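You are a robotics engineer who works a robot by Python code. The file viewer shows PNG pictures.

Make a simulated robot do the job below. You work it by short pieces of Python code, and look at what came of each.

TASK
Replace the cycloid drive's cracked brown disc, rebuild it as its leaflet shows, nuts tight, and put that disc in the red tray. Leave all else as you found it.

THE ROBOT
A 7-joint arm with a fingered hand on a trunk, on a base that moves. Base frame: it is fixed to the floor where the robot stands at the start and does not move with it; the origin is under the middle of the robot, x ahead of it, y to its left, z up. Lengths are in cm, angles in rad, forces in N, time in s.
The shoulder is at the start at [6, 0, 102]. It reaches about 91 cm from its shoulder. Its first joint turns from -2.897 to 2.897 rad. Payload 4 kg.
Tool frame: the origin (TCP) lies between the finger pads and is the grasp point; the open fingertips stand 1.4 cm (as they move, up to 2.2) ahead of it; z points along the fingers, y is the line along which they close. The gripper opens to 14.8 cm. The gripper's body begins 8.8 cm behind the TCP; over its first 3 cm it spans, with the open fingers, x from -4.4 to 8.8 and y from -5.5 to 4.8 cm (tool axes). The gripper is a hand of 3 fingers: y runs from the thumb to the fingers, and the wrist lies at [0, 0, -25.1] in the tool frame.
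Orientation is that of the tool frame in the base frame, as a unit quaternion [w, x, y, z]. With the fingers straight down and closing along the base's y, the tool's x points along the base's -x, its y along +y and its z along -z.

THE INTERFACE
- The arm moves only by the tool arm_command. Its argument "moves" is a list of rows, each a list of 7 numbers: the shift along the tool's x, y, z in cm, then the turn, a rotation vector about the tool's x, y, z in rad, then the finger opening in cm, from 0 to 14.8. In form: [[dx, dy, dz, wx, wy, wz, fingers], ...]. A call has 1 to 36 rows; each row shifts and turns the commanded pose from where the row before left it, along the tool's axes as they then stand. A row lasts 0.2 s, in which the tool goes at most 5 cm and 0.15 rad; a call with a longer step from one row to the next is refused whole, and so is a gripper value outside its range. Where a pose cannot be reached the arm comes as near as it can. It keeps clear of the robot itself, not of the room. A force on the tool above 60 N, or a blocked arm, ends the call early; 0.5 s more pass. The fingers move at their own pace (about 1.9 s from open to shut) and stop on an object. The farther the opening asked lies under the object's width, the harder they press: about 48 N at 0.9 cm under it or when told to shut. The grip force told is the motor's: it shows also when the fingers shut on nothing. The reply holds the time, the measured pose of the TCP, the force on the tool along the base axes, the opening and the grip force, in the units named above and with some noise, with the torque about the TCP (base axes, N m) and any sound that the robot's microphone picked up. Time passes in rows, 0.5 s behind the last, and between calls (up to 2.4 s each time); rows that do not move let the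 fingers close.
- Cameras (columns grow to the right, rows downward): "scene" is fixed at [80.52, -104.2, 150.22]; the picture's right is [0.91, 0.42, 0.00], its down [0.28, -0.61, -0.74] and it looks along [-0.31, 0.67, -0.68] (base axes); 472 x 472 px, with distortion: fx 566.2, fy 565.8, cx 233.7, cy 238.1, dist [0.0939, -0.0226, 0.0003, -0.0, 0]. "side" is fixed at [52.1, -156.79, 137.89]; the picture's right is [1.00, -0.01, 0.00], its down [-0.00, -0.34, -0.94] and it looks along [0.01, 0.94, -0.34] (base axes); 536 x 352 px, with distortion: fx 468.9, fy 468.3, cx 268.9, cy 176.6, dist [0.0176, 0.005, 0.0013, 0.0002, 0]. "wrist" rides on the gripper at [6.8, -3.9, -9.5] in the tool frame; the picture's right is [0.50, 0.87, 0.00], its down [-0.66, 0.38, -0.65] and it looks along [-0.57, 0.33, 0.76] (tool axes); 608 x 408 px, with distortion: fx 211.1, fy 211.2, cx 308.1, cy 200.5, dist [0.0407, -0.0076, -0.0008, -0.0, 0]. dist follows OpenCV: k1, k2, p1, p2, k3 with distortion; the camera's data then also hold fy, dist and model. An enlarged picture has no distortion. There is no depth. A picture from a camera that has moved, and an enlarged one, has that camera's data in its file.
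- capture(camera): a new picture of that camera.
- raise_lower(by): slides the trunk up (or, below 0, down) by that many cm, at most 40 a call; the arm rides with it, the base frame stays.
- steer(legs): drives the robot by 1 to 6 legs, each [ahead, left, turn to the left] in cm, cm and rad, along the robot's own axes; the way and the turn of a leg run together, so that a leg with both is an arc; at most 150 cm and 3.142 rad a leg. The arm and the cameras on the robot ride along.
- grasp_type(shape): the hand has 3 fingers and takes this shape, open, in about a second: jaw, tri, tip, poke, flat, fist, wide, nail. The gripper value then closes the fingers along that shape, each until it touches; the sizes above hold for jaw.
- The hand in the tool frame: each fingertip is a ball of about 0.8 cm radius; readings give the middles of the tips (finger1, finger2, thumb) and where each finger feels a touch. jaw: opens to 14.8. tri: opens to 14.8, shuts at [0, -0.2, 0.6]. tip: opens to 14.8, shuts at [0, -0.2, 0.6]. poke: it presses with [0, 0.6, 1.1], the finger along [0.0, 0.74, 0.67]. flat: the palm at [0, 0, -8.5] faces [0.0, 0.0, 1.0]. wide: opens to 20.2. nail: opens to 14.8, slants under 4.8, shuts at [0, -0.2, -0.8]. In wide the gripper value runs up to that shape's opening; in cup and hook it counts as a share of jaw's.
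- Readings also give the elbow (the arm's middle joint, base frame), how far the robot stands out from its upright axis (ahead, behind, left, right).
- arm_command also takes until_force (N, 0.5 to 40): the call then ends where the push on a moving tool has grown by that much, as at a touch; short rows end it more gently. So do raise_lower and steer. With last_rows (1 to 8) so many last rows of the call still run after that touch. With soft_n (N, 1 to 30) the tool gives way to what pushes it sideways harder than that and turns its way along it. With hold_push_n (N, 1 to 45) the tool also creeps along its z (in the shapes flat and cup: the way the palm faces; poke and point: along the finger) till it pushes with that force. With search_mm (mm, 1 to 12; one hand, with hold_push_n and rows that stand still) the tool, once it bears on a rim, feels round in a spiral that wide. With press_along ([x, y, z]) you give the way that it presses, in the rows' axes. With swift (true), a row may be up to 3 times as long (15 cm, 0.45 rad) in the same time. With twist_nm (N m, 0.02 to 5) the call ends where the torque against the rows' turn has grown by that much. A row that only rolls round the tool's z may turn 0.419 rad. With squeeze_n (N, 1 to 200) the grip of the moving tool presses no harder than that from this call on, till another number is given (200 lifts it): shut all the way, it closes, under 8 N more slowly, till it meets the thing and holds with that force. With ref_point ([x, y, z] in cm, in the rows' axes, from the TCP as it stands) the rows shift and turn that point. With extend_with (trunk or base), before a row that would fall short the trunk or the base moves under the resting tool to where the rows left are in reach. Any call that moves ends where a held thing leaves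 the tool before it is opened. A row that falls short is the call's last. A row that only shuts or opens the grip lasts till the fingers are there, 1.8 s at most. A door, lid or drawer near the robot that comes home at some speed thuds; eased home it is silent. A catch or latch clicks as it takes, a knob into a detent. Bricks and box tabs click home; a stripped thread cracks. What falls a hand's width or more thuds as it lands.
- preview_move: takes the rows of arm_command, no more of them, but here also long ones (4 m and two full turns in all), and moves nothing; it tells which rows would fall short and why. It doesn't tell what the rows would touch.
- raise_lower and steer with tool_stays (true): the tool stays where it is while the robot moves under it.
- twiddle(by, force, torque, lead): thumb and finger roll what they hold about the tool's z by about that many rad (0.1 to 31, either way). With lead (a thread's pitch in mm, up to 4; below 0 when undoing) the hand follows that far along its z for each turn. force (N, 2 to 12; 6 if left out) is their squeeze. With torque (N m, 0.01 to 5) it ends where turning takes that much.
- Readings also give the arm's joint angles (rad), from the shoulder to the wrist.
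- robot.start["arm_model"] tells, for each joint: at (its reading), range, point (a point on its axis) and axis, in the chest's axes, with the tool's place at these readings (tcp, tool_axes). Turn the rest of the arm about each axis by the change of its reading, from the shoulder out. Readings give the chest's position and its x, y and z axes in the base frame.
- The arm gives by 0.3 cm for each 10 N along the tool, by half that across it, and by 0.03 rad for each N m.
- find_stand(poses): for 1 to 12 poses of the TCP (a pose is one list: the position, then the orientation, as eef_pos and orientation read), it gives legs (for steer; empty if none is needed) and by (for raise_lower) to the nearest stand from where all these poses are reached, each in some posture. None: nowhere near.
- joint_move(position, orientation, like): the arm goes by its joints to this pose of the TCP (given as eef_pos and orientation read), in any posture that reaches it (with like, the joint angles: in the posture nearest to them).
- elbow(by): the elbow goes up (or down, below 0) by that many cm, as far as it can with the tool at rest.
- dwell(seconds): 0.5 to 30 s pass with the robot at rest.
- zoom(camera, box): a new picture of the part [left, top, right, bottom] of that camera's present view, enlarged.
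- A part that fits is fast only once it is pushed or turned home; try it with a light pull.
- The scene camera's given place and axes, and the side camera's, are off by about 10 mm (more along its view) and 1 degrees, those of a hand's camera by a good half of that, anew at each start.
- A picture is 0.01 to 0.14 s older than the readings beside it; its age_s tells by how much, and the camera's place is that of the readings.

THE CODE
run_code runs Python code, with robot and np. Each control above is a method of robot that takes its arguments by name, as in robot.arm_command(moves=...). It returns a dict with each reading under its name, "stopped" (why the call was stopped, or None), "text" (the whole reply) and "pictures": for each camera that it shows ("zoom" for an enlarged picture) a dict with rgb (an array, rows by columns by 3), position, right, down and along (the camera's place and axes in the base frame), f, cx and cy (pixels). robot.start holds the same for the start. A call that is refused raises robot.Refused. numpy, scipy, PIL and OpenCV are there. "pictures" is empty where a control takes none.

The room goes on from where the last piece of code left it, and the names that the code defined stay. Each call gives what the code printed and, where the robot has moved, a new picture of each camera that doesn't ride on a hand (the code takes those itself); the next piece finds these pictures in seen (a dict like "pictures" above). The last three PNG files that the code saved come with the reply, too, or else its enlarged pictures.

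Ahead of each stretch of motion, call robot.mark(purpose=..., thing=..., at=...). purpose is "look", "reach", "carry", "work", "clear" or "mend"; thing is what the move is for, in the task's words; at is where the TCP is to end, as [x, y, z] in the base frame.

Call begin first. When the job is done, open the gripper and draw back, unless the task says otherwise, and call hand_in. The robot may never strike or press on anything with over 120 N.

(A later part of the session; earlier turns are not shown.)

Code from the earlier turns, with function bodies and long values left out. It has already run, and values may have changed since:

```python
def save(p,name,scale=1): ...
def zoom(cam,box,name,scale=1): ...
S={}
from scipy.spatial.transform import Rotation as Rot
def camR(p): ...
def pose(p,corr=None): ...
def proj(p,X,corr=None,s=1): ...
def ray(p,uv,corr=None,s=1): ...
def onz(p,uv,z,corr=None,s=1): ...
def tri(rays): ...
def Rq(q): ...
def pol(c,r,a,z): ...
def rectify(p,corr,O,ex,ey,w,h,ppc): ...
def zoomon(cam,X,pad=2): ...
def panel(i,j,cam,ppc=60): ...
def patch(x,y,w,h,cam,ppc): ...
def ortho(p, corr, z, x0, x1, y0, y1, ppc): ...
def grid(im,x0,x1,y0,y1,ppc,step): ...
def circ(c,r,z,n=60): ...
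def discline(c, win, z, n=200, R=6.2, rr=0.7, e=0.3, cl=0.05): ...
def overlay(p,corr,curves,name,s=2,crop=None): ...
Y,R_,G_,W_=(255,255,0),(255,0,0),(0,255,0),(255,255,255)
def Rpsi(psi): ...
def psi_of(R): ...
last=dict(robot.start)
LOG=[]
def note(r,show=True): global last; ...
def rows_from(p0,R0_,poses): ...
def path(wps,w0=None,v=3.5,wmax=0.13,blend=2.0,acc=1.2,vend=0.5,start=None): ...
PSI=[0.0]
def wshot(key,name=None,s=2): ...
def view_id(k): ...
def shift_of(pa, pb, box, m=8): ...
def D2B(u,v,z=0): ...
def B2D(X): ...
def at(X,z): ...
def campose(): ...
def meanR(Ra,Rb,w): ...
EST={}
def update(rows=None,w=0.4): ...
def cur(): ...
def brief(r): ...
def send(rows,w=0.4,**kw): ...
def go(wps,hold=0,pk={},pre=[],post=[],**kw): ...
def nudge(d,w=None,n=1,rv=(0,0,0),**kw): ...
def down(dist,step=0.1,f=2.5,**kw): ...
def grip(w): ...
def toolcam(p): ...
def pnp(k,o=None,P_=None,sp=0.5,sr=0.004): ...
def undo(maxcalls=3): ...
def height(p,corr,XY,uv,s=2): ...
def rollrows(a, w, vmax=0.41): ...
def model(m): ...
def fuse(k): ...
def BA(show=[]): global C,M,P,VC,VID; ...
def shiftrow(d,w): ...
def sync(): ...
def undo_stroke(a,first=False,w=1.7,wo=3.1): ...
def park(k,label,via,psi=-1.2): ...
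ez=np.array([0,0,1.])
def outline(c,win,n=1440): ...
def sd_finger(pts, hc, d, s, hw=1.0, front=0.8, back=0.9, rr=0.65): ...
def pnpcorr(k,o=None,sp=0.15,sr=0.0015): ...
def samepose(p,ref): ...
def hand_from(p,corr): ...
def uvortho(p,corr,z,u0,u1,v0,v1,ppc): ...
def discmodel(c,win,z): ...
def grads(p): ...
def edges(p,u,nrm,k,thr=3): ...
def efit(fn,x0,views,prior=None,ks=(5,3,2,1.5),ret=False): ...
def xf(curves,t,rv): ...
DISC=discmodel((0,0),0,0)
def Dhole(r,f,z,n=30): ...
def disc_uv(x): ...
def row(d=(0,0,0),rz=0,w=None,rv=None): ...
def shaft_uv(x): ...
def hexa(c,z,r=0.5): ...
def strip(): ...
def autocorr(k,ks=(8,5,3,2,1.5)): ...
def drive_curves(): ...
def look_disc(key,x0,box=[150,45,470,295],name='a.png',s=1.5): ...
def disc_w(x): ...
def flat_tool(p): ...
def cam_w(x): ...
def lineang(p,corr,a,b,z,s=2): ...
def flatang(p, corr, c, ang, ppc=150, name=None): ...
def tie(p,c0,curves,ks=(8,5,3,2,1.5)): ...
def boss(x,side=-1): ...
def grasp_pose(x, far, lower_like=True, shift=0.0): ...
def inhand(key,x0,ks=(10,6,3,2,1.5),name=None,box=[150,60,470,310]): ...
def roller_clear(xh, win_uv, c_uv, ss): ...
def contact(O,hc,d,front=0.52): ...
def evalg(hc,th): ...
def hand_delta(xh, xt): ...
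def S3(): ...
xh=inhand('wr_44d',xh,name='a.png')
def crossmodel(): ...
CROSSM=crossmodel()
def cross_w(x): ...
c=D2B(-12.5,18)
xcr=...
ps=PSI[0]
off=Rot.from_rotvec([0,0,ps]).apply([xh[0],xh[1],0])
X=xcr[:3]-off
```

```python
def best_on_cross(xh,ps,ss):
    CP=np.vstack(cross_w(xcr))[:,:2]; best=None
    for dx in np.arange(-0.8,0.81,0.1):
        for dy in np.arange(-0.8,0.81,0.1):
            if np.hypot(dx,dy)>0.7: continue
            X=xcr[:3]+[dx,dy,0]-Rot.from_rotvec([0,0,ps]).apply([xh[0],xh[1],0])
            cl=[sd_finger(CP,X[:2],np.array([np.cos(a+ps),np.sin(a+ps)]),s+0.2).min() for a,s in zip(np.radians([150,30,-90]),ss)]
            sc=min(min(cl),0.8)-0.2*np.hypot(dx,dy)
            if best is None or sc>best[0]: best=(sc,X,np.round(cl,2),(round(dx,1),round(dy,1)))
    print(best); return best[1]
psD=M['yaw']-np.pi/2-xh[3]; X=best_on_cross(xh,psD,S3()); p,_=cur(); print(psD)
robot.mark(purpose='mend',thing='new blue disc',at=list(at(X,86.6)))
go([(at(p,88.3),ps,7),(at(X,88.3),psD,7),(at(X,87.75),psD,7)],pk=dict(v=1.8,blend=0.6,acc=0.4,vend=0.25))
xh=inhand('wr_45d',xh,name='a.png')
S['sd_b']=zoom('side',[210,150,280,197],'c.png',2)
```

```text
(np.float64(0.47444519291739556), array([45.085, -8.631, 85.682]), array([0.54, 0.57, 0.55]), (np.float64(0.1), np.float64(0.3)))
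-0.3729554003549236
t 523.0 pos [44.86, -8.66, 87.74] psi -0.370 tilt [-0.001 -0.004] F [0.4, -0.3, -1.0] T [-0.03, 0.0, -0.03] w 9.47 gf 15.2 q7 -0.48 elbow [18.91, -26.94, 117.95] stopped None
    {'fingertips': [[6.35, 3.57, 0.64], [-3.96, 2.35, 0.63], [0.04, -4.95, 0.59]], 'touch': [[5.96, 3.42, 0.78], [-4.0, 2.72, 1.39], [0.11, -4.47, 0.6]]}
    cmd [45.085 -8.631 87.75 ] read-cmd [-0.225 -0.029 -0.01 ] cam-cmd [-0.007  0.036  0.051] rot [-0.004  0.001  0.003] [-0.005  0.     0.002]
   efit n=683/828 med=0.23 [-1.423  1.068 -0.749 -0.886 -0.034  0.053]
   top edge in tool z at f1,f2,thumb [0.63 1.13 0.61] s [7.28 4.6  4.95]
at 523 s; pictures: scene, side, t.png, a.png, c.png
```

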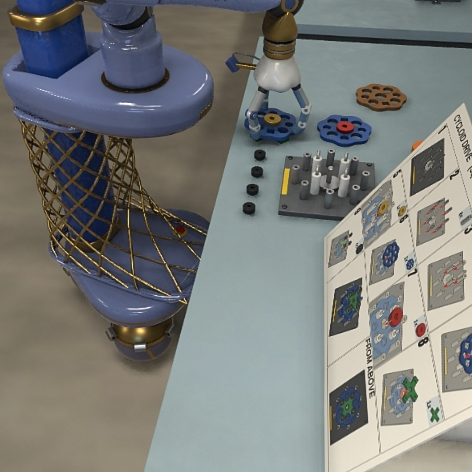

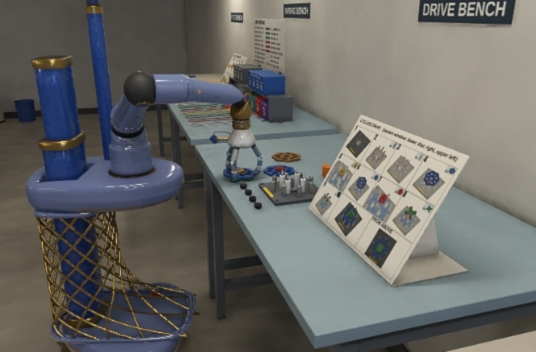

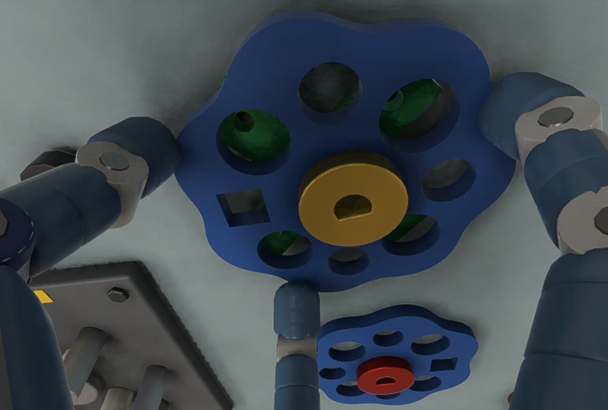

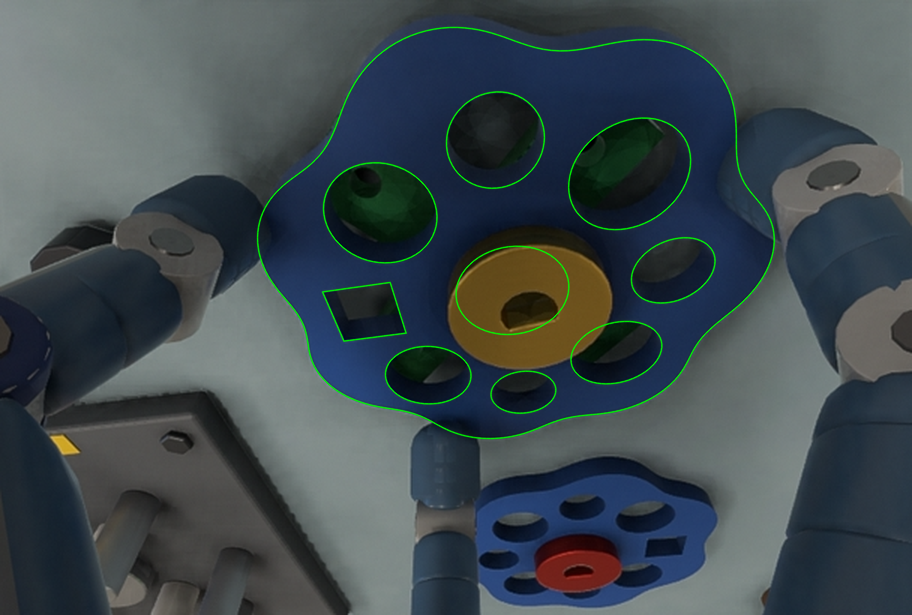

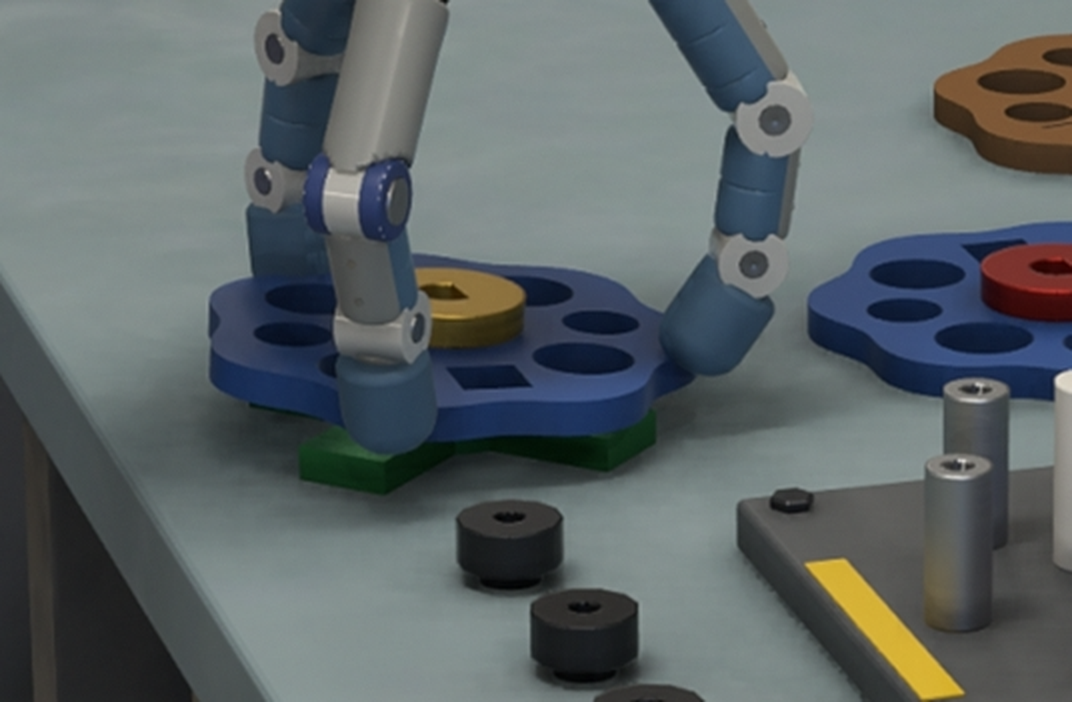

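```python
send(row(-0.1*ez)*3,until_force=4)
send(row(-0.1*ez)*4+row()*2,squeeze_n=6)
xh=inhand('wr_46d',[xh[0],xh[1],-0.6,xh[3],0,0],ks=(14,8,5,3,2,1.5))
S['sd_b']=zoom('side',[210,150,280,197],'c.png',2)
```

```text
t 524.1 pos [45.14, -8.7, 87.68] psi -0.370 tilt [-0.001 -0.004] F [0.8, 0.2, -1.7] T [0.0, 0.0, 0.01] w 9.47 gf 15.0 q7 -0.478 elbow [18.89, -27.21, 117.68] stopped None
    {'fingertips': [[6.22, 3.61, 0.72], [-4.13, 2.31, 0.62], [0.04, -4.95, 0.59]], 'touch': [[5.96, 3.55, 0.73], [-3.94, 2.63, 1.38], [0.11, -4.47, 0.6]]}
    cmd [45.039 -8.629 87.458] read-cmd [ 0.101 -0.071  0.222] cam-cmd [ 0.003 -0.043  0.267] rot [-0.002  0.     0.002] [-0.002  0.001 -0.   ]
t 525.8 pos [44.93, -8.52, 87.39] psi -0.372 tilt [ 0.006 -0.003] F [-1.2, 0.06, 5.57] T [0.08, -0.17, 0.05] w 10.17 gf 6.3 q7 -0.475 elbow [18.54, -27.1, 117.74] stopped None
    {'fingertips': [[6.16, 3.52, 0.67], [-4.17, 2.42, 0.52], [0.03, -5.25, 0.64]], 'touch': [[5.98, 3.43, 0.66], [-3.97, 2.44, 1.05], [0.04, -4.64, 0.75]]}
    cmd [45.06  -8.652 87.156] read-cmd [-0.13   0.132  0.234] cam-cmd [-0.014  0.098  0.312] rot [-0.    -0.006 -0.   ] [ 0.001 -0.008  0.001]
   efit n=688/828 med=0.23 [-1.276  1.043 -0.733 -0.873 -0.021  0.034]
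   top edge in tool z at f1,f2,thumb [0.65 0.97 0.64] s [7.09 4.82 5.25]
at 526 s; pictures: scene, side, t.png, c.png
```

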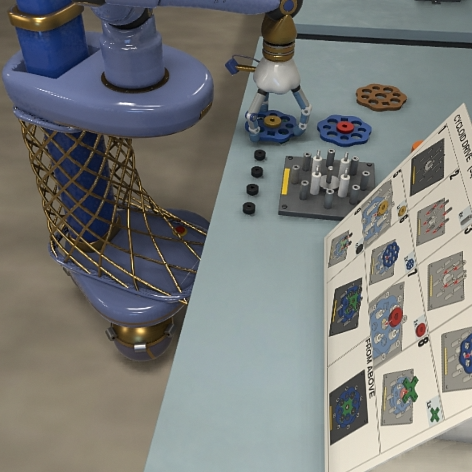

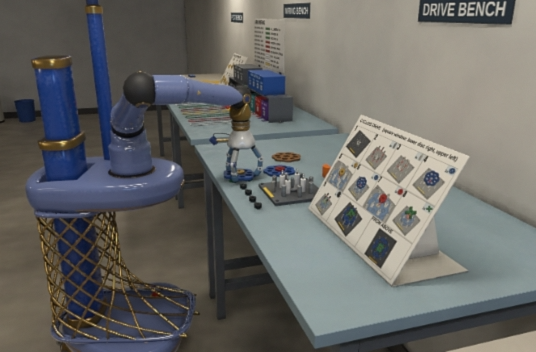

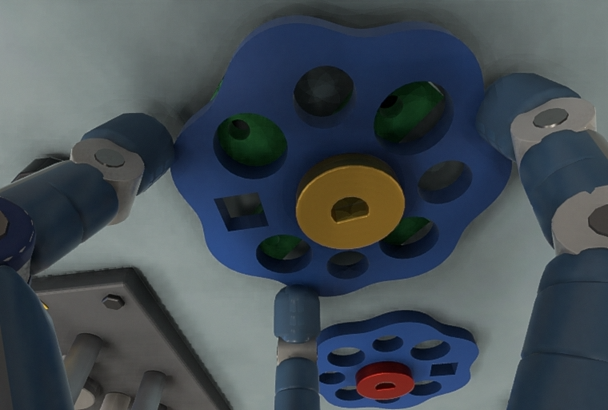

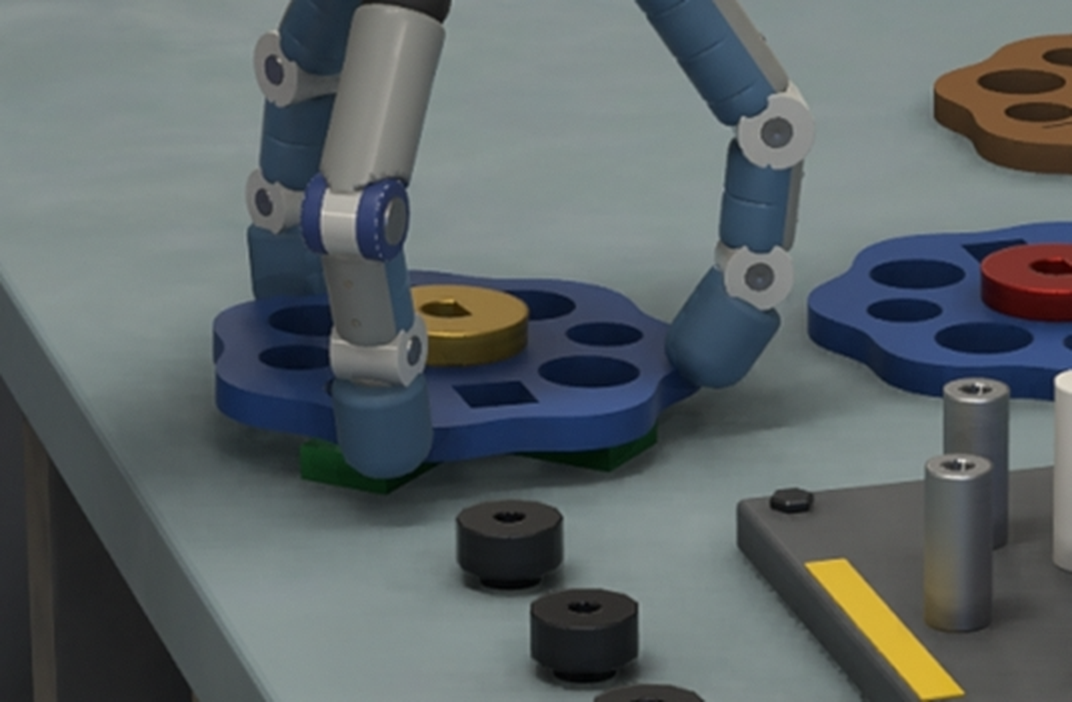

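```python
send(row()+row(-0.1*ez)*5+row()*2,squeeze_n=2.5)
xh=inhand('wr_47d',[xh[0],xh[1],-0.25,xh[3],0,0],ks=(14,8,5,3,2,1.5),name='a.png')
print(roller_clear(xh,-np.pi/2,(0,-0.3),S3()))
```

```text
t 527.1 pos [44.99, -8.55, 87.47] psi -0.372 tilt [ 0.012 -0.   ] F [-0.3, -0.9, 0.0] T [-0.01, 0.02, 0.0] w 10.42 gf 2.9 q7 -0.471 elbow [18.34, -27.36, 117.81] stopped stopped in row 4: the held thing left the tool; the commanded pose is now the measured one
    {'fingertips': [[6.32, 3.47, 0.67], [-4.47, 2.42, 0.62], [-0.01, -5.33, 0.64]], 'touch': [[5.91, 3.45, 0.58], [-3.9, 2.22, 0.77], [0.11, -4.58, 0.69]]}
    cam tcp [45.073 -8.742 87.291]
   efit n=702/828 med=0.20 [-1.334  1.007 -0.71  -0.871 -0.001  0.02 ]
   top edge in tool z at f1,f2,thumb [0.65 0.83 0.73] s [7.21 5.08 5.33]
(array([ 0.372, -1.929]), np.float64(-40.07627914716482), [(np.float64(0.62), np.float64(0.62)), (np.float64(0.12), np.float64(0.12)), (np.float64(0.38), np.float64(0.38))])
at 527 s; pictures: scene, side, t.png, a.png
```

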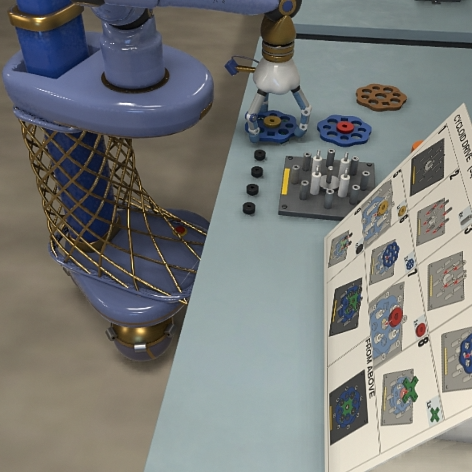

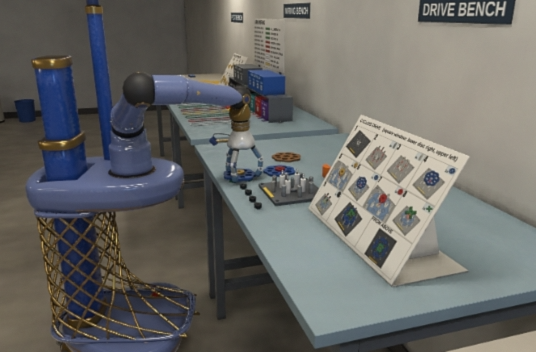

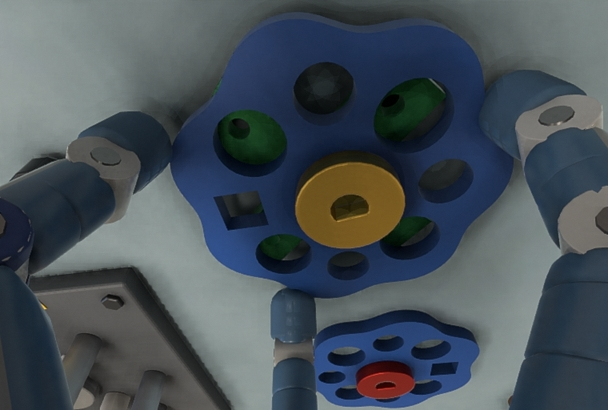

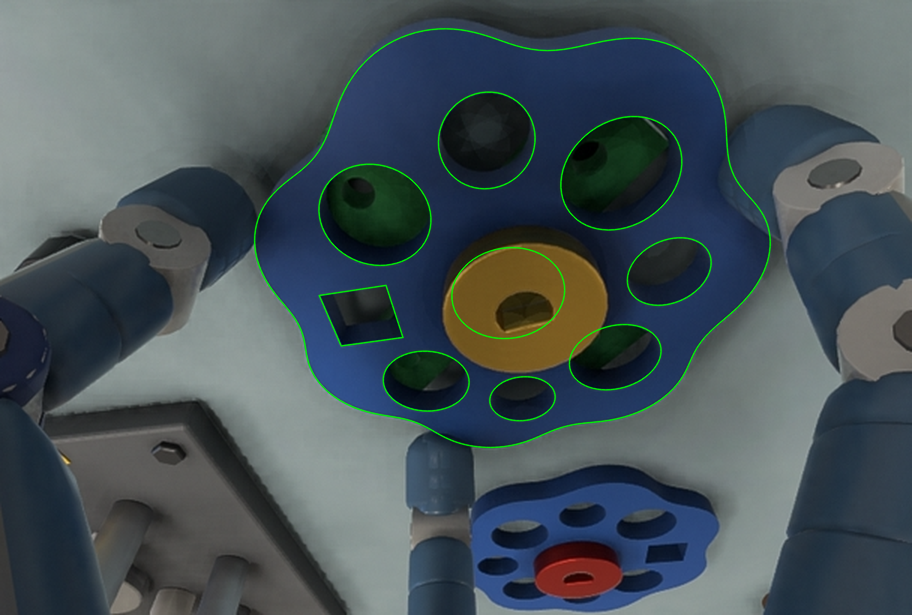

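```python
d,dps=hand_delta(xh,(-1.22,0.86,-0.91)); print(d,dps)
R=Rq(last['orientation']); tl=np.cross(R[:,2],[0,0,-1.]); print(tl)
send(grip(14.2)+row(d/3-0.2*ez,w=14.2,rv=(tl*0.7+dps*ez)/3)*3,squeeze_n=3)
xh=inhand('wr_48d',[-1.22,0.86,-0.15,-0.91,0,0],ks=(14,8,5,3,2,1.5))
```

```text
[-0.005  0.211  0.   ] 0.038666696271474676
[0.    0.012 0.   ]
t 529.5 pos [44.87, -8.28, 86.86] psi -0.336 tilt [-0.    -0.002] F [0.1, 0.0, 0.0] T [0.01, -0.03, 0.0] w 14.21 gf 0.1 q7 -0.499 elbow [18.86, -27.01, 117.59] stopped None
    {'fingertips': [[6.74, 4.01, 0.6], [-6.76, 3.91, 0.62], [-0.04, -7.87, 0.61]]}
    cmd [45.022 -8.435 86.781] read-cmd [-0.152  0.155  0.079] cam-cmd [ 0.01 -0.09  0.14] rot [-0.002  0.005 -0.002] [-0.002  0.002 -0.004]
   efit n=723/828 med=0.22 [-1.252  0.906 -0.258 -0.905  0.001  0.002]
   top edge in tool z at f1,f2,thumb [0.25 0.27 0.27] s [7.84 7.81 7.87]
at 530 s; pictures: scene, side, t.png
```

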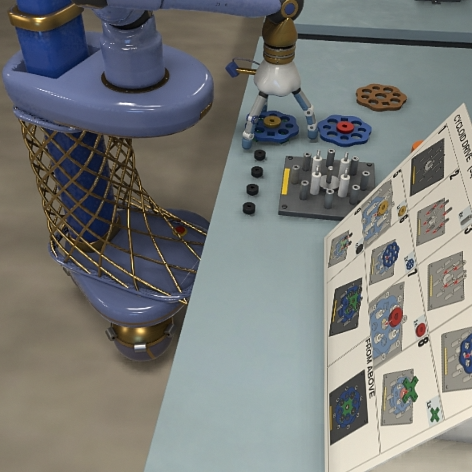

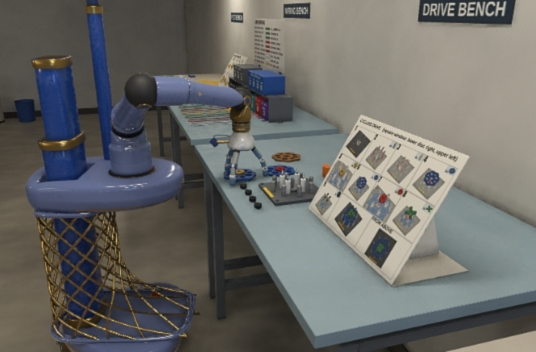

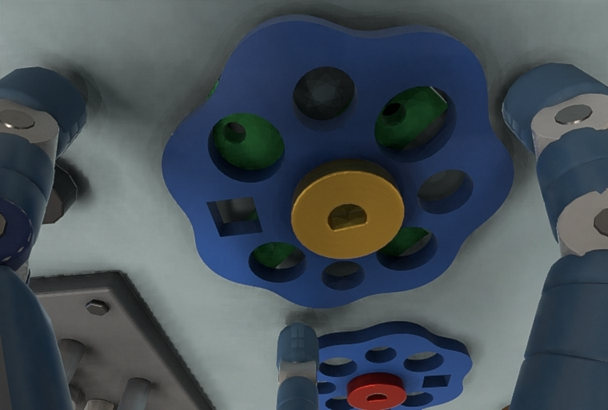

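```python
robot.mark(purpose='reach',thing='new blue disc',at=list(cur()[0]))
send(row(-0.08*ez)+grip(7.0)*6,squeeze_n=3)
xh=inhand('wr_49d',[-1.1,0.7,-0.18,-0.91,0,0],ks=(14,8,5,3,2,1.5))
print(roller_clear(xh,-np.pi/2,(0,-0.3),S3()))
```

```text
t 532.4 pos [44.9, -8.46, 86.8] psi -0.336 tilt [ 0.002 -0.002] F [0.22, 0.15, 0.96] T [0.03, 0.04, -0.04] w 10.16 gf 3.3 q7 -0.497 elbow [19.07, -27.1, 117.48] stopped None
    {'fingertips': [[5.86, 3.48, 0.59], [-4.27, 2.41, 0.64], [0.02, -5.53, 0.58]], 'touch': [[5.6, 3.41, 0.55], [-4.07, 2.31, 0.62], [0.09, -5.22, 0.59]]}
    cmd [44.993 -8.422 86.745] read-cmd [-0.093 -0.038  0.055] cam-cmd [0.03  0.011 0.048] rot [-0.002  0.002 -0.   ] [-0.003  0.001 -0.002]
   efit n=687/828 med=0.22 [-1.334  0.424 -0.172 -0.996  0.002  0.003]
   top edge in tool z at f1,f2,thumb [0.16 0.19 0.19] s [6.82 4.9  5.53]
(array([ 0.89, -1.38]), np.float64(-32.905328979246825), [(np.float64(0.37), np.float64(0.37)), (np.float64(-0.05), np.float64(-0.05)), (np.float64(0.39), np.float64(0.39))])
at 532 s; pictures: scene, side, t.png
```

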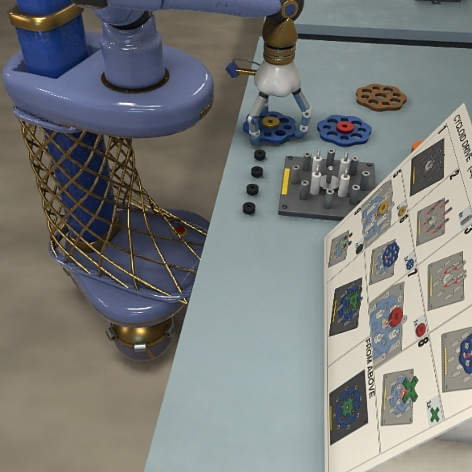

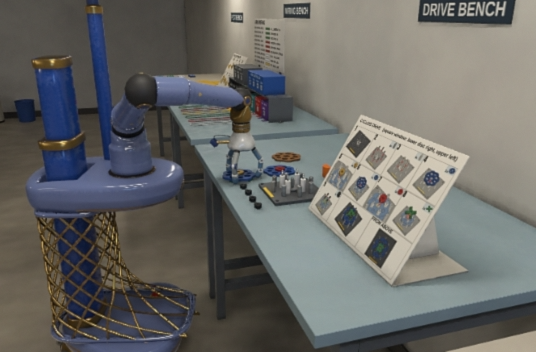

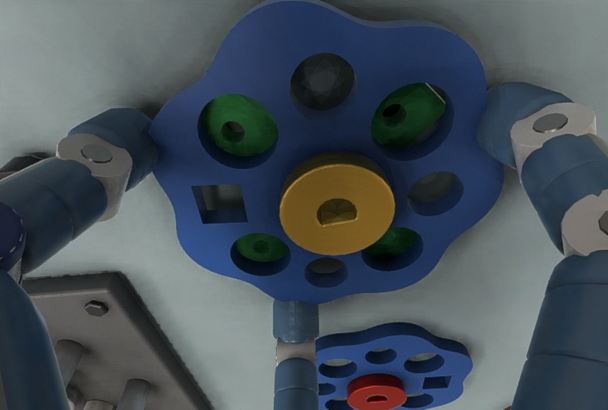

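```python
send(row()*3,squeeze_n=10)
robot.mark(purpose='carry',thing='new blue disc with the yellow cam',at=list(at(D2B(0.89,-1.38),87.95)))
send(row(0.25*ez)*2+row(0.5*ez)*2)
xh=inhand('wr_50d',xh,name='a.png')
print(roller_clear(xh,-np.pi/2,(0,-0.3),S3()))
def cam_inhand(key,xh,side=-1,name=None):
    S[key]=zoom('wrist',[280,165,385,260] if side<0 else [250,150,370,250],'t.png'); FT=flat_tool(S[key])
    a=xh[3]-side*np.pi/2; c=np.array(xh[:3])+[-0.3*np.cos(xh[3]),-0.3*np.sin(xh[3]),0.8]
    x=efit(cam_w,[*c,a,xh[4],xh[5]],[(FT,C[2])],prior=[1,1,0.003,0.05,0.003,0.003],ks=(10,6,4,3,2))
    fa=flatang(FT,C[2],x[:3],x[3]); fa=flatang(FT,C[2],x[:3],fa)
    loc=Rot.from_rotvec([0,0,-a]).apply(x[:3]-xh[:3]); print('   cam in disc: flat off by %.3f'%(fa-a),'centre',loc)
    if name: overlay(FT,C[2],[(c_,G_) for c_ in cam_w(x)],name,1.5)
    x[3]=fa; return x
xk=cam_inhand('wr_50c',xh,-1,'b.png')
```

```text
t 533.7 pos [44.89, -8.47, 86.77] psi -0.336 tilt [ 0.002 -0.002] F [0.45, 0.02, 1.09] T [0.0, 0.0, 0.0] w 9.12 gf 10.0 q7 -0.497 elbow [19.07, -27.1, 117.48] stopped None
    {'fingertips': [[5.61, 3.52, 0.48], [-3.76, 2.01, 0.45], [0.0, -5.17, 0.61]], 'touch': [[5.45, 3.44, 0.59], [-3.51, 1.75, 0.48], [0.09, -4.93, 0.69]]}
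    cmd [44.981 -8.428 86.765] read-cmd [-0.091 -0.042  0.005] cam-cmd [0.026 0.01  0.002] rot [-0.001  0.001  0.   ] [-0.002  0.001 -0.002]
t 535.0 pos [44.89, -8.38, 88.25] psi -0.336 tilt [ 0.002 -0.002] F [0.4, -0.5, -1.2] T [-0.04, -0.04, 0.0] w 8.95 gf 9.8 q7 -0.51 elbow [18.79, -27.07, 118.0] stopped None
    {'fingertips': [[5.69, 3.54, 0.62], [-3.67, 1.85, 0.49], [0.0, -5.17, 0.61]], 'touch': [[5.55, 3.45, 0.61], [-3.43, 1.86, 0.51], [0.13, -5.02, 0.6]]}
    cmd [44.968 -8.434 88.267] read-cmd [-0.078  0.054 -0.017] cam-cmd [-0.029  0.216  0.119] rot [-0.     0.001  0.   ] [-0.002 -0.001 -0.001]
   efit n=153/828 med=0.33 [-1.197  0.243 -0.199 -1.03   0.001  0.039]
   top edge in tool z at f1,f2,thumb [0.06 0.42 0.25] s [6.7  4.11 5.17]
(array([ 0.901, -1.125]), np.float64(-31.00267258493418), [(np.float64(0.25), np.float64(0.25)), (np.float64(-0.34), np.float64(-0.48)), (np.float64(0.16), np.float64(0.16))])
   efit n=24/150 med=0.39 [-1.403  0.448  0.601  0.541  0.001  0.089]
   cam in disc: flat off by 0.075 centre [-0.071  0.282  0.8  ]
at 535 s; pictures: scene, side, a.png, t.png, b.png
```

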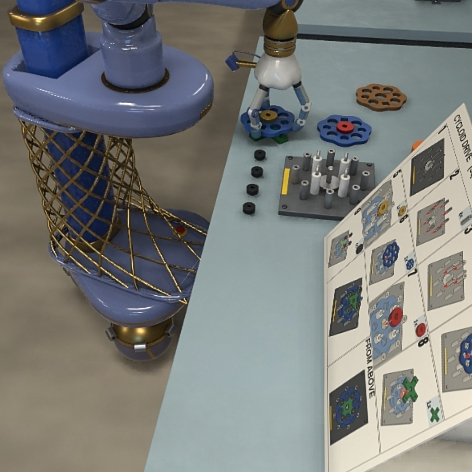

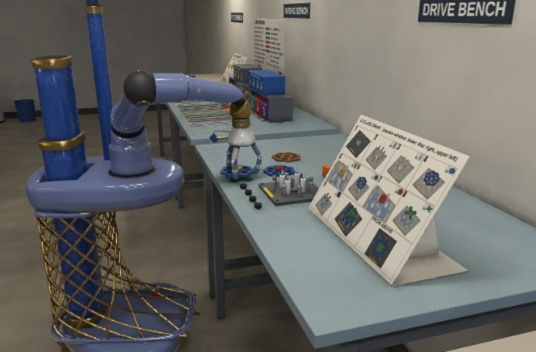

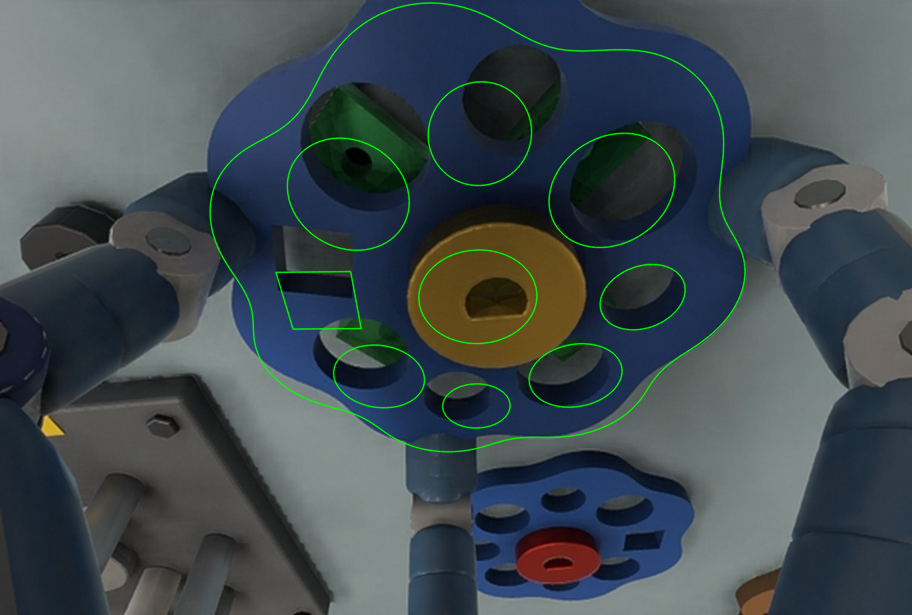

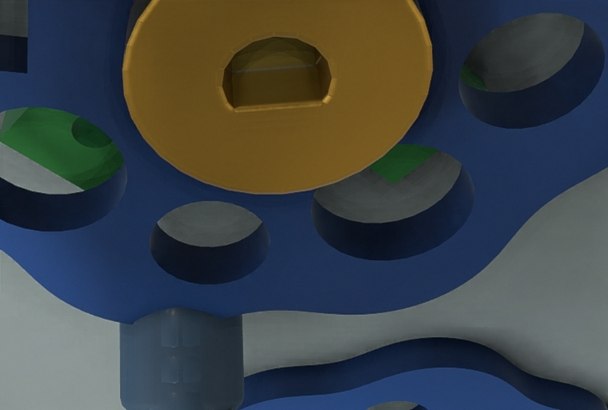

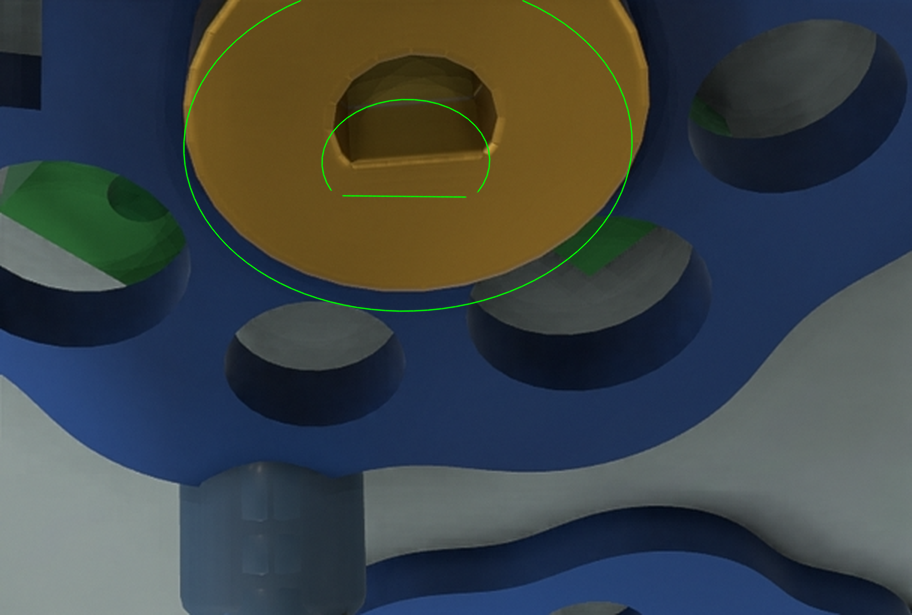

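```python
import inspect
print(last['text'])
print(proj(seen['side'],np.array([[44.9,-8.4,87.5]]),C[1]), proj(seen['scene'],np.array([[44.9,-8.4,87.5]]),C[0]))
```

```text
clock: 535.0
eef_pos: [44.89, -8.38, 88.25]
orientation: [0.001, 0.167, 0.986, -0.001]
force: [0.4, -0.5, -1.2]
torque: [-0.04, -0.04, 0.0]
width: 8.95
gripper_force: 9.8
shape: jaw
fingertips: [[5.69, 3.54, 0.62], [-3.67, 1.85, 0.49], [0.0, -5.17, 0.61]]
touch: [[5.55, 3.45, 0.61], [-3.43, 1.86, 0.51], [0.13, -5.02, 0.6]]
joint angles: [-1.888, -1.073, -1.56, 2.021, -1.115, 1.37, -0.51]
elbow: [18.79, -27.07, 118.0]
joints allow a turn about the tool's z of: [4.189, -2.618]
trunk travel left (down, up): [-45.7, 13.3]
robot x, y, heading: [-0.08, -0.14, -0.004]
stands out: [52.6, 28.5, 31.0, 35.2]
chest position: [0.13, 0.07, 102.17]
chest axes: [[1.0, 0.0, -0.0001], [0.0, 1.0, 0.0], [0.0001, 0.0, 1.0]]
[[241.481 171.941]] [[273.472 124.295]]
at 535 s; pictures: none, as the robot has not moved
```

```python
S['t_side']=zoom('side',[211,150,271,190],'a.png')
S['t_scene']=zoom('scene',[238,90,308,160],'b.png')
S['t_w']=zoom('wrist',[130,40,490,330],'c.png')
```

```text
at 535 s; pictures: a.png, b.png, c.png
```

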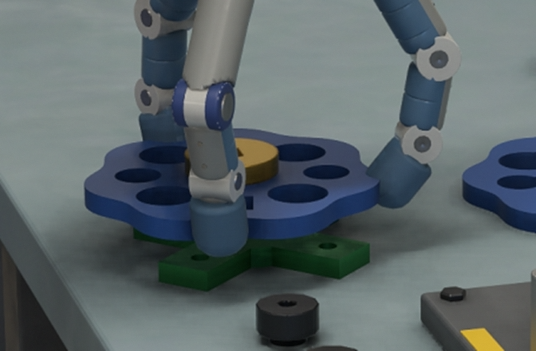

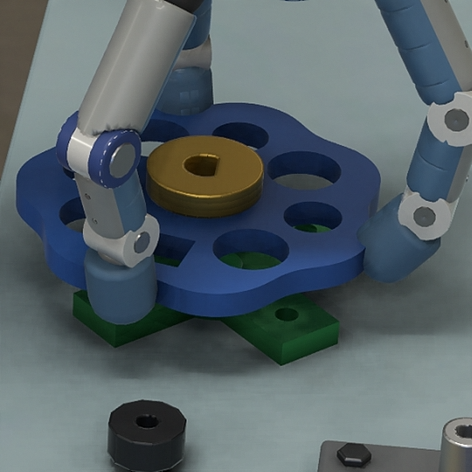

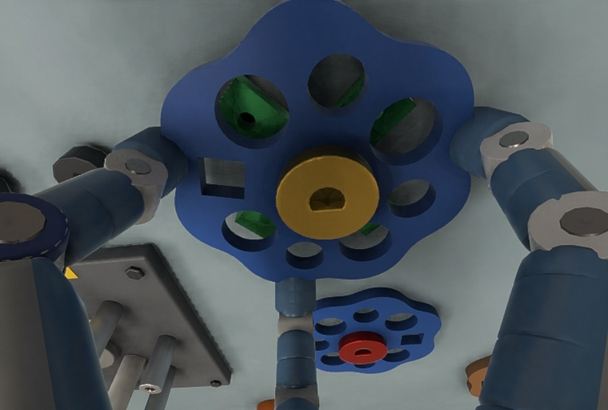

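```python
FT=flat_tool(S['t_w'])
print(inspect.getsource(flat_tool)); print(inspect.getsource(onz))
# cam top centre and window centre in the picture
for z in (0.6,0.9):
    print(onz(FT,[[329,187]],z,C[2]))
for z in (-0.2,0.1):
    print(onz(FT,[[222,178],[252,110],[338,81],[406,123],[412,198],[364,240],[304,255],[248,231]],z,C[2]))
```

```text
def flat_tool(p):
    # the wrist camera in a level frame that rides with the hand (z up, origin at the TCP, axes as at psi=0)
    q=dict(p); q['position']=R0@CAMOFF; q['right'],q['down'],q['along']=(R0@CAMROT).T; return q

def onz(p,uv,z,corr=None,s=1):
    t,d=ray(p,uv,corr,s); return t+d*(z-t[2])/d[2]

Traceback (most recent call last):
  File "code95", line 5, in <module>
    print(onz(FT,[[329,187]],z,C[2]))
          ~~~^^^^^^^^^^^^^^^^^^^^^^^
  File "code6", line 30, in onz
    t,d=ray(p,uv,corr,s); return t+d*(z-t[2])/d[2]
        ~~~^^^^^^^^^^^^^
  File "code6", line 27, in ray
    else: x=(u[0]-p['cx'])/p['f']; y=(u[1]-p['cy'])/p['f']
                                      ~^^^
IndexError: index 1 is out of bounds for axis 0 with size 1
at 535 s; pictures: none, as the robot has not moved
```

```python
print(onz(FT,[329,187],0.7,C[2]))
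pts=[[222,178],[252,110],[338,81],[406,123],[412,198],[364,240],[304,255],[248,231]]
Q=np.array([onz(FT,q,-0.1,C[2]) for q in pts]); print(Q); c=Q[1::2].mean(0); print(c,np.arctan2(*(Q[0]-c)[1::-1]))
xh=inhand('t_w',[c[0],c[1],-0.1,np.arctan2(*(Q[0]-c)[1::-1]),0,0],name='a.png')
print(roller_clear(xh,-np.pi/2,(0,-0.3),S3()))
```

```text
[-2.411 -0.036  0.7  ]
[[-0.431 -3.235 -0.1  ]
 [-3.187 -3.277 -0.1  ]
 [-5.175 -1.459 -0.1  ]
 [-5.207  1.105 -0.1  ]
 [-3.125  3.307 -0.1  ]
 [-0.479  3.066 -0.1  ]
 [ 1.567  1.306 -0.1  ]
 [ 1.465 -1.421 -0.1  ]]
[-1.852 -0.132 -0.1  ] -1.1413593605832844
   efit n=651/828 med=0.20 [-1.704 -0.006 -0.119 -1.181  0.001  0.003]
   top edge in tool z at f1,f2,thumb [0.11 0.14 0.13] s [6.7  4.11 5.17]
(array([ 1.578, -0.943]), np.float64(-22.361565803696692), [(np.float64(-0.12), np.float64(-0.23)), (np.float64(-1.38), np.float64(-1.38)), (np.float64(-1.16), np.float64(-1.16))])
at 535 s; pictures: a.png
```

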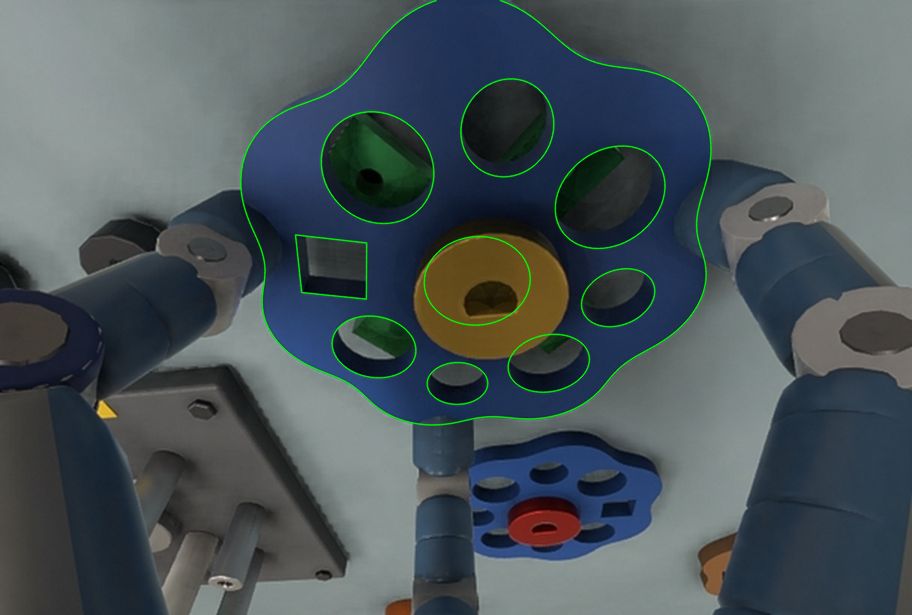

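```python
for i,l in enumerate(LOG):
    if l.get('touch') is None: continue
    t=l['touch']; f=l['fingertips']
    if all(x is None for x in t): continue
    try:
        d=[None if a is None else round(float(np.linalg.norm(np.array(a)-np.array(b))),2) for a,b in zip(t,f)]
    except Exception as e: d=t
    if l['width']>6: print(i,l['clock'],l['eef_pos'],l['shape'],'w',l['width'],'F',l['gripper_force'],d,np.round(np.linalg.norm(np.array(f)[:,:2],axis=1),2), [None if a is None else a[2] for a in t])
r=np.linalg.norm(DISC[0][:,:2],axis=1); print(r.min(),r.max(),len(DISC))
for d in DISC[1:]: print(d.mean(0), np.linalg.norm(d[:,:2]-d[:,:2].mean(0),axis=1).mean())
```

```text
48 425.4 [63.16, -20.86, 91.33] tip w 6.93 F 7.6 [0.51, 0.53, 0.57] [3.94 3.96 4.52] [0.48, 0.42, 0.53]
49 427.4 [63.18, -20.69, 93.75] tip w 6.9 F 7.6 [0.64, 0.65, 0.5] [4.09 3.96 4.41] [0.58, 0.52, 0.5]
50 430.4 [45.94, -7.09, 86.9] tip w 6.9 F 8.0 [0.54, 0.59, 0.42] [4.03 3.96 4.41] [0.59, 0.53, 0.54]
51 432.3 [45.99, -7.19, 86.52] tip w 6.9 F 8.2 [0.5, 0.52, 0.65] [4.07 3.96 4.58] [0.75, 0.48, 0.52]
52 433.5 [45.99, -7.2, 86.52] tip w 8.75 F 0.0 [1.06, None, None] [5.43 5.1  5.19] [1.47, None, None]
55 440.4 [60.34, -20.13, 89.92] tip w 11.35 F 0.0 [None, 0.55, None] [6.6  6.7  6.53] [None, 0.55, None]
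56 441.4 [60.44, -20.07, 89.85] tip w 10.51 F 8.4 [0.6, 0.5, 0.76] [5.52 6.64 5.94] [0.59, 0.64, 0.61]
57 443.4 [60.55, -20.3, 90.97] tip w 10.38 F 8.0 [0.62, 0.44, 0.68] [5.52 6.55 5.94] [0.64, 0.64, 0.69]
58 445.5 [60.57, -20.2, 94.12] tip w 10.34 F 8.7 [0.55, 0.45, 0.61] [5.52 6.55 5.94] [0.62, 0.62, 0.62]
59 449.4 [57.26, 0.13, 86.81] tip w 10.44 F 7.3 [0.54, 0.36, 0.71] [5.52 6.55 5.94] [0.62, 0.55, 0.61]
60 451.1 [57.42, 0.1, 86.55] tip w 10.45 F 7.9 [0.53, 0.56, 0.71] [5.52 6.63 5.94] [0.86, 0.66, 0.64]
64 460.5 [61.27, -22.89, 88.4] tip w 10.57 F 7.3 [0.61, 0.59, 0.64] [6.94 5.39 5.78] [0.54, 0.58, 0.6]
65 462.2 [61.4, -22.81, 89.23] tip w 8.97 F 7.0 [0.9, 0.9, 0.77] [6.06 4.67 5.11] [1.46, 1.35, 1.35]
68 467.1 [61.24, -22.94, 87.85] tip w 10.43 F 13.7 [0.49, 0.36, 0.51] [6.82 5.3  5.7 ] [0.54, 0.63, 0.63]
69 468.5 [61.26, -22.8, 88.07] tip w 10.37 F 14.5 [0.5, 0.53, 0.49] [6.76 5.3  5.7 ] [0.6, 0.52, 0.63]
70 470.8 [61.24, -22.92, 90.09] tip w 10.36 F 14.4 [0.53, 0.44, 0.56] [6.87 5.3  5.7 ] [0.58, 0.56, 0.64]
71 473.0 [61.23, -22.92, 93.78] tip w 10.36 F 14.0 [0.53, 0.51, 0.53] [6.87 5.3  5.7 ] [0.56, 0.52, 0.61]
72 477.4 [61.51, 14.85, 87.17] tip w 10.38 F 13.8 [0.54, 0.43, 0.54] [6.87 5.26 5.7 ] [0.57, 0.53, 0.53]
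73 479.6 [61.61, 14.79, 86.57] tip w 10.35 F 13.6 [0.58, 0.56, 0.5] [6.87 5.4  5.7 ] [0.6, 0.6, 0.58]
74 480.7 [61.58, 14.83, 86.48] tip w 10.67 F 1.3 [0.73, 0.75, None] [6.92 5.5  5.99] [0.78, 0.78, None]
90 508.0 [46.99, 6.74, 86.37] jaw w 13.34 F 0.0 [None, 0.72, None] [7.63 7.65 7.58] [None, 1.28, None]
91 509.5 [46.94, 6.75, 86.4] jaw w 10.47 F 2.5 [0.44, 0.68, 0.53] [6.57 5.36 5.91] [0.78, 1.25, 0.57]
92 511.1 [46.93, 6.75, 86.35] jaw w 10.13 F 3.1 [0.56, 0.7, 0.68] [6.48 5.15 5.93] [1.18, 1.16, 1.12]
94 515.3 [47.01, 5.82, 86.52] jaw w 11.17 F 0.1 [None, 0.89, None] [7.58 5.5  5.33] [None, 1.47, None]
95 516.7 [47.12, 5.79, 86.47] jaw w 11.03 F 3.4 [0.67, 0.85, 0.87] [7.57 5.37 5.67] [0.9, 1.45, 1.42]
96 517.7 [47.1, 5.8, 86.45] jaw w 9.96 F 14.8 [0.27, 0.5, 0.33] [7.09 4.86 5.09] [0.82, 0.9, 0.76]
97 519.8 [47.21, 5.79, 86.88] jaw w 9.57 F 14.9 [0.3, 0.8, 0.46] [7.09 4.57 5.1 ] [0.66, 1.35, 0.54]
98 523.0 [44.86, -8.66, 87.74] jaw w 9.47 F 15.2 [0.44, 0.85, 0.49] [7.28 4.6  4.95] [0.78, 1.39, 0.6]
99 524.1 [45.14, -8.7, 87.68] jaw w 9.47 F 15.0 [0.27, 0.85, 0.49] [7.19 4.73 4.95] [0.73, 1.38, 0.6]
100 525.8 [44.93, -8.52, 87.39] jaw w 10.17 F 6.3 [0.2, 0.57, 0.62] [7.09 4.82 5.25] [0.66, 1.05, 0.75]
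101 527.1 [44.99, -8.55, 87.47] jaw w 10.42 F 2.9 [0.42, 0.62, 0.76] [7.21 5.08 5.33] [0.58, 0.77, 0.69]
103 532.4 [44.9, -8.46, 86.8] jaw w 10.16 F 3.3 [0.27, 0.22, 0.32] [6.82 4.9  5.53] [0.55, 0.62, 0.59]
104 533.7 [44.89, -8.47, 86.77] jaw w 9.12 F 10.0 [0.21, 0.36, 0.27] [6.62 4.26 5.17] [0.59, 0.48, 0.69]
105 535.0 [44.89, -8.38, 88.25] jaw w 8.95 F 9.8 [0.17, 0.24, 0.2] [6.7  4.11 5.17] [0.61, 0.51, 0.6]
5.1000000000000005 5.6999869366707285 10
[0.022 0.    0.   ] 1.2997276635783446
[2.494 2.475 0.   ] 1.1497590870116123
[-2.456  2.475  0.   ] 1.1497590870116123
[-2.456 -2.475  0.   ] 1.1497590870116123
[ 2.494 -2.475  0.   ] 1.1497590870116123
[0.015 3.6   0.   ] 0.8998114594003925
[-3.585  0.     0.   ] 0.8998114594003924
[ 0.015 -3.6    0.   ] 0.8998114594003925
[3.5 0.  0. ] 0.9374252805070841
at 535 s; pictures: none, as the robot has not moved
```

```python
S['t_c']=zoom('wrist',[285,130,365,195],'t.png'); FT=flat_tool(S['t_c'])
a=xh[3]+np.pi/2; c=np.array(xh[:3])+[-0.3*np.cos(xh[3]),-0.3*np.sin(xh[3]),0.8]
x=efit(cam_w,[*c,a,xh[4],xh[5]],[(FT,C[2])],prior=[1,1,0.003,0.05,0.003,0.003],ks=(14,10,6,4,3,2))
fa=flatang(FT,C[2],x[:3],x[3]); fa=flatang(FT,C[2],x[:3],fa)
print('flat off',fa-a, x[3]-a, Rot.from_rotvec([0,0,-a]).apply(x[:3]-xh[:3]))
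overlay(FT,C[2],[(c_,G_) for c_ in cam_w([*x[:3],a,0,0])],'a.png',1.5)
dc=drive_curves(); 
print([ (np.round(B2D(c_.min(0)),1)) for c_ in dc[:1]], len(dc))
print({k:v for k,v in M.items()})
```

```text
   efit n=87/150 med=0.34 [-1.858  0.235  0.74   0.502  0.004  0.001]
flat off 0.22186902113200457 0.11186902113200459 [-0.051  0.281  0.86 ]
[array([-7.1, -0.5])] 20
{'cx': np.float64(61.17734849654871), 'cy': np.float64(-21.289166624437907), 'yaw': np.float64(0.29869140154958196), 'zn': np.float64(92.3919741353832), 'rn': np.float64(3.4999870442908625), 'zr': np.float64(89.53868581272782), 'rr': np.float64(6.204033773891102), 'ar': np.float64(-0.0002284673251049051), 'zb': np.float64(86.3746679570278), 'rb': np.float64(10.593747861437466), 'sx': np.float64(45.89420801658116), 'sy': np.float64(7.569030987332785), 'syaw': np.float64(0.5591043688629894), 'zs': np.float64(85.74058051665128), 'rh': np.float64(3.4982265508044836), 'rk': np.float64(3.5817928646532318)}
at 535 s; pictures: t.png, a.png
```

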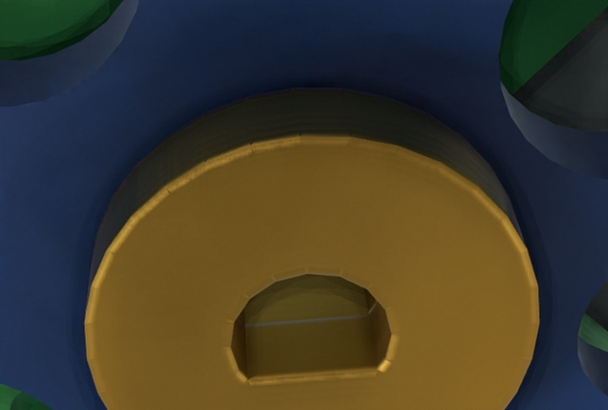

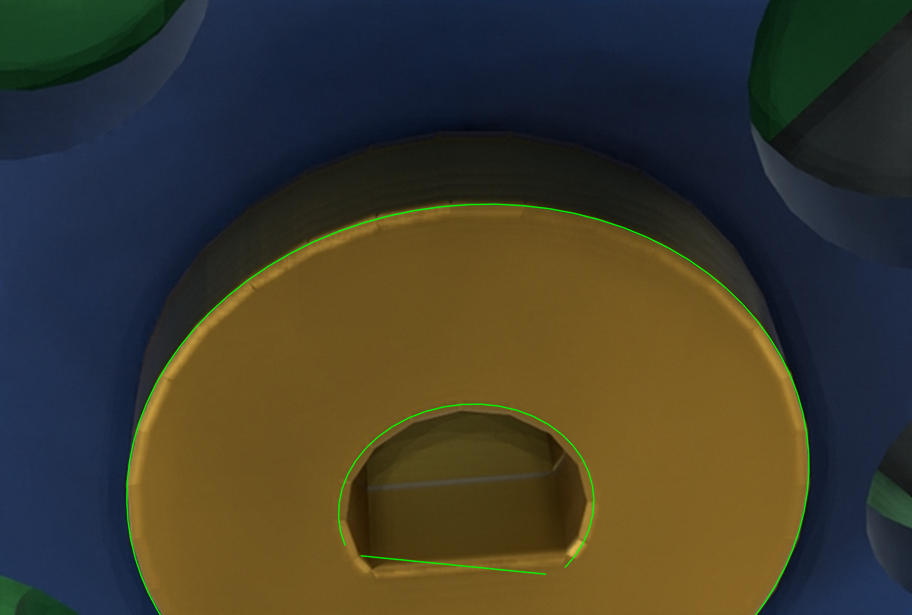

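```python
xc2=efit(cross_w,xcr,[(S['t_scene'],C[0]),(S['t_side'],C[1])],prior=[1,1,0.01,0.2]+[0.001]*(len(xcr)-4),ks=(12,8,5,3,2))
overlay(S['t_scene'],C[0],[(c_,R_) for c_ in cross_w(xc2)],'a.png',1.5)
print(cur(),PSI)
```

```text
   efit n=222/608 med=0.29 [43.964 -7.699 85.713  0.267]
(array([44.947, -8.38 , 88.287]), array([[-0.944,  0.33 ,  0.002],
       [ 0.33 ,  0.944, -0.003],
       [-0.003, -0.002, -1.   ]])) [np.float64(-0.3361549877110987)]
at 535 s; pictures: a.png
```

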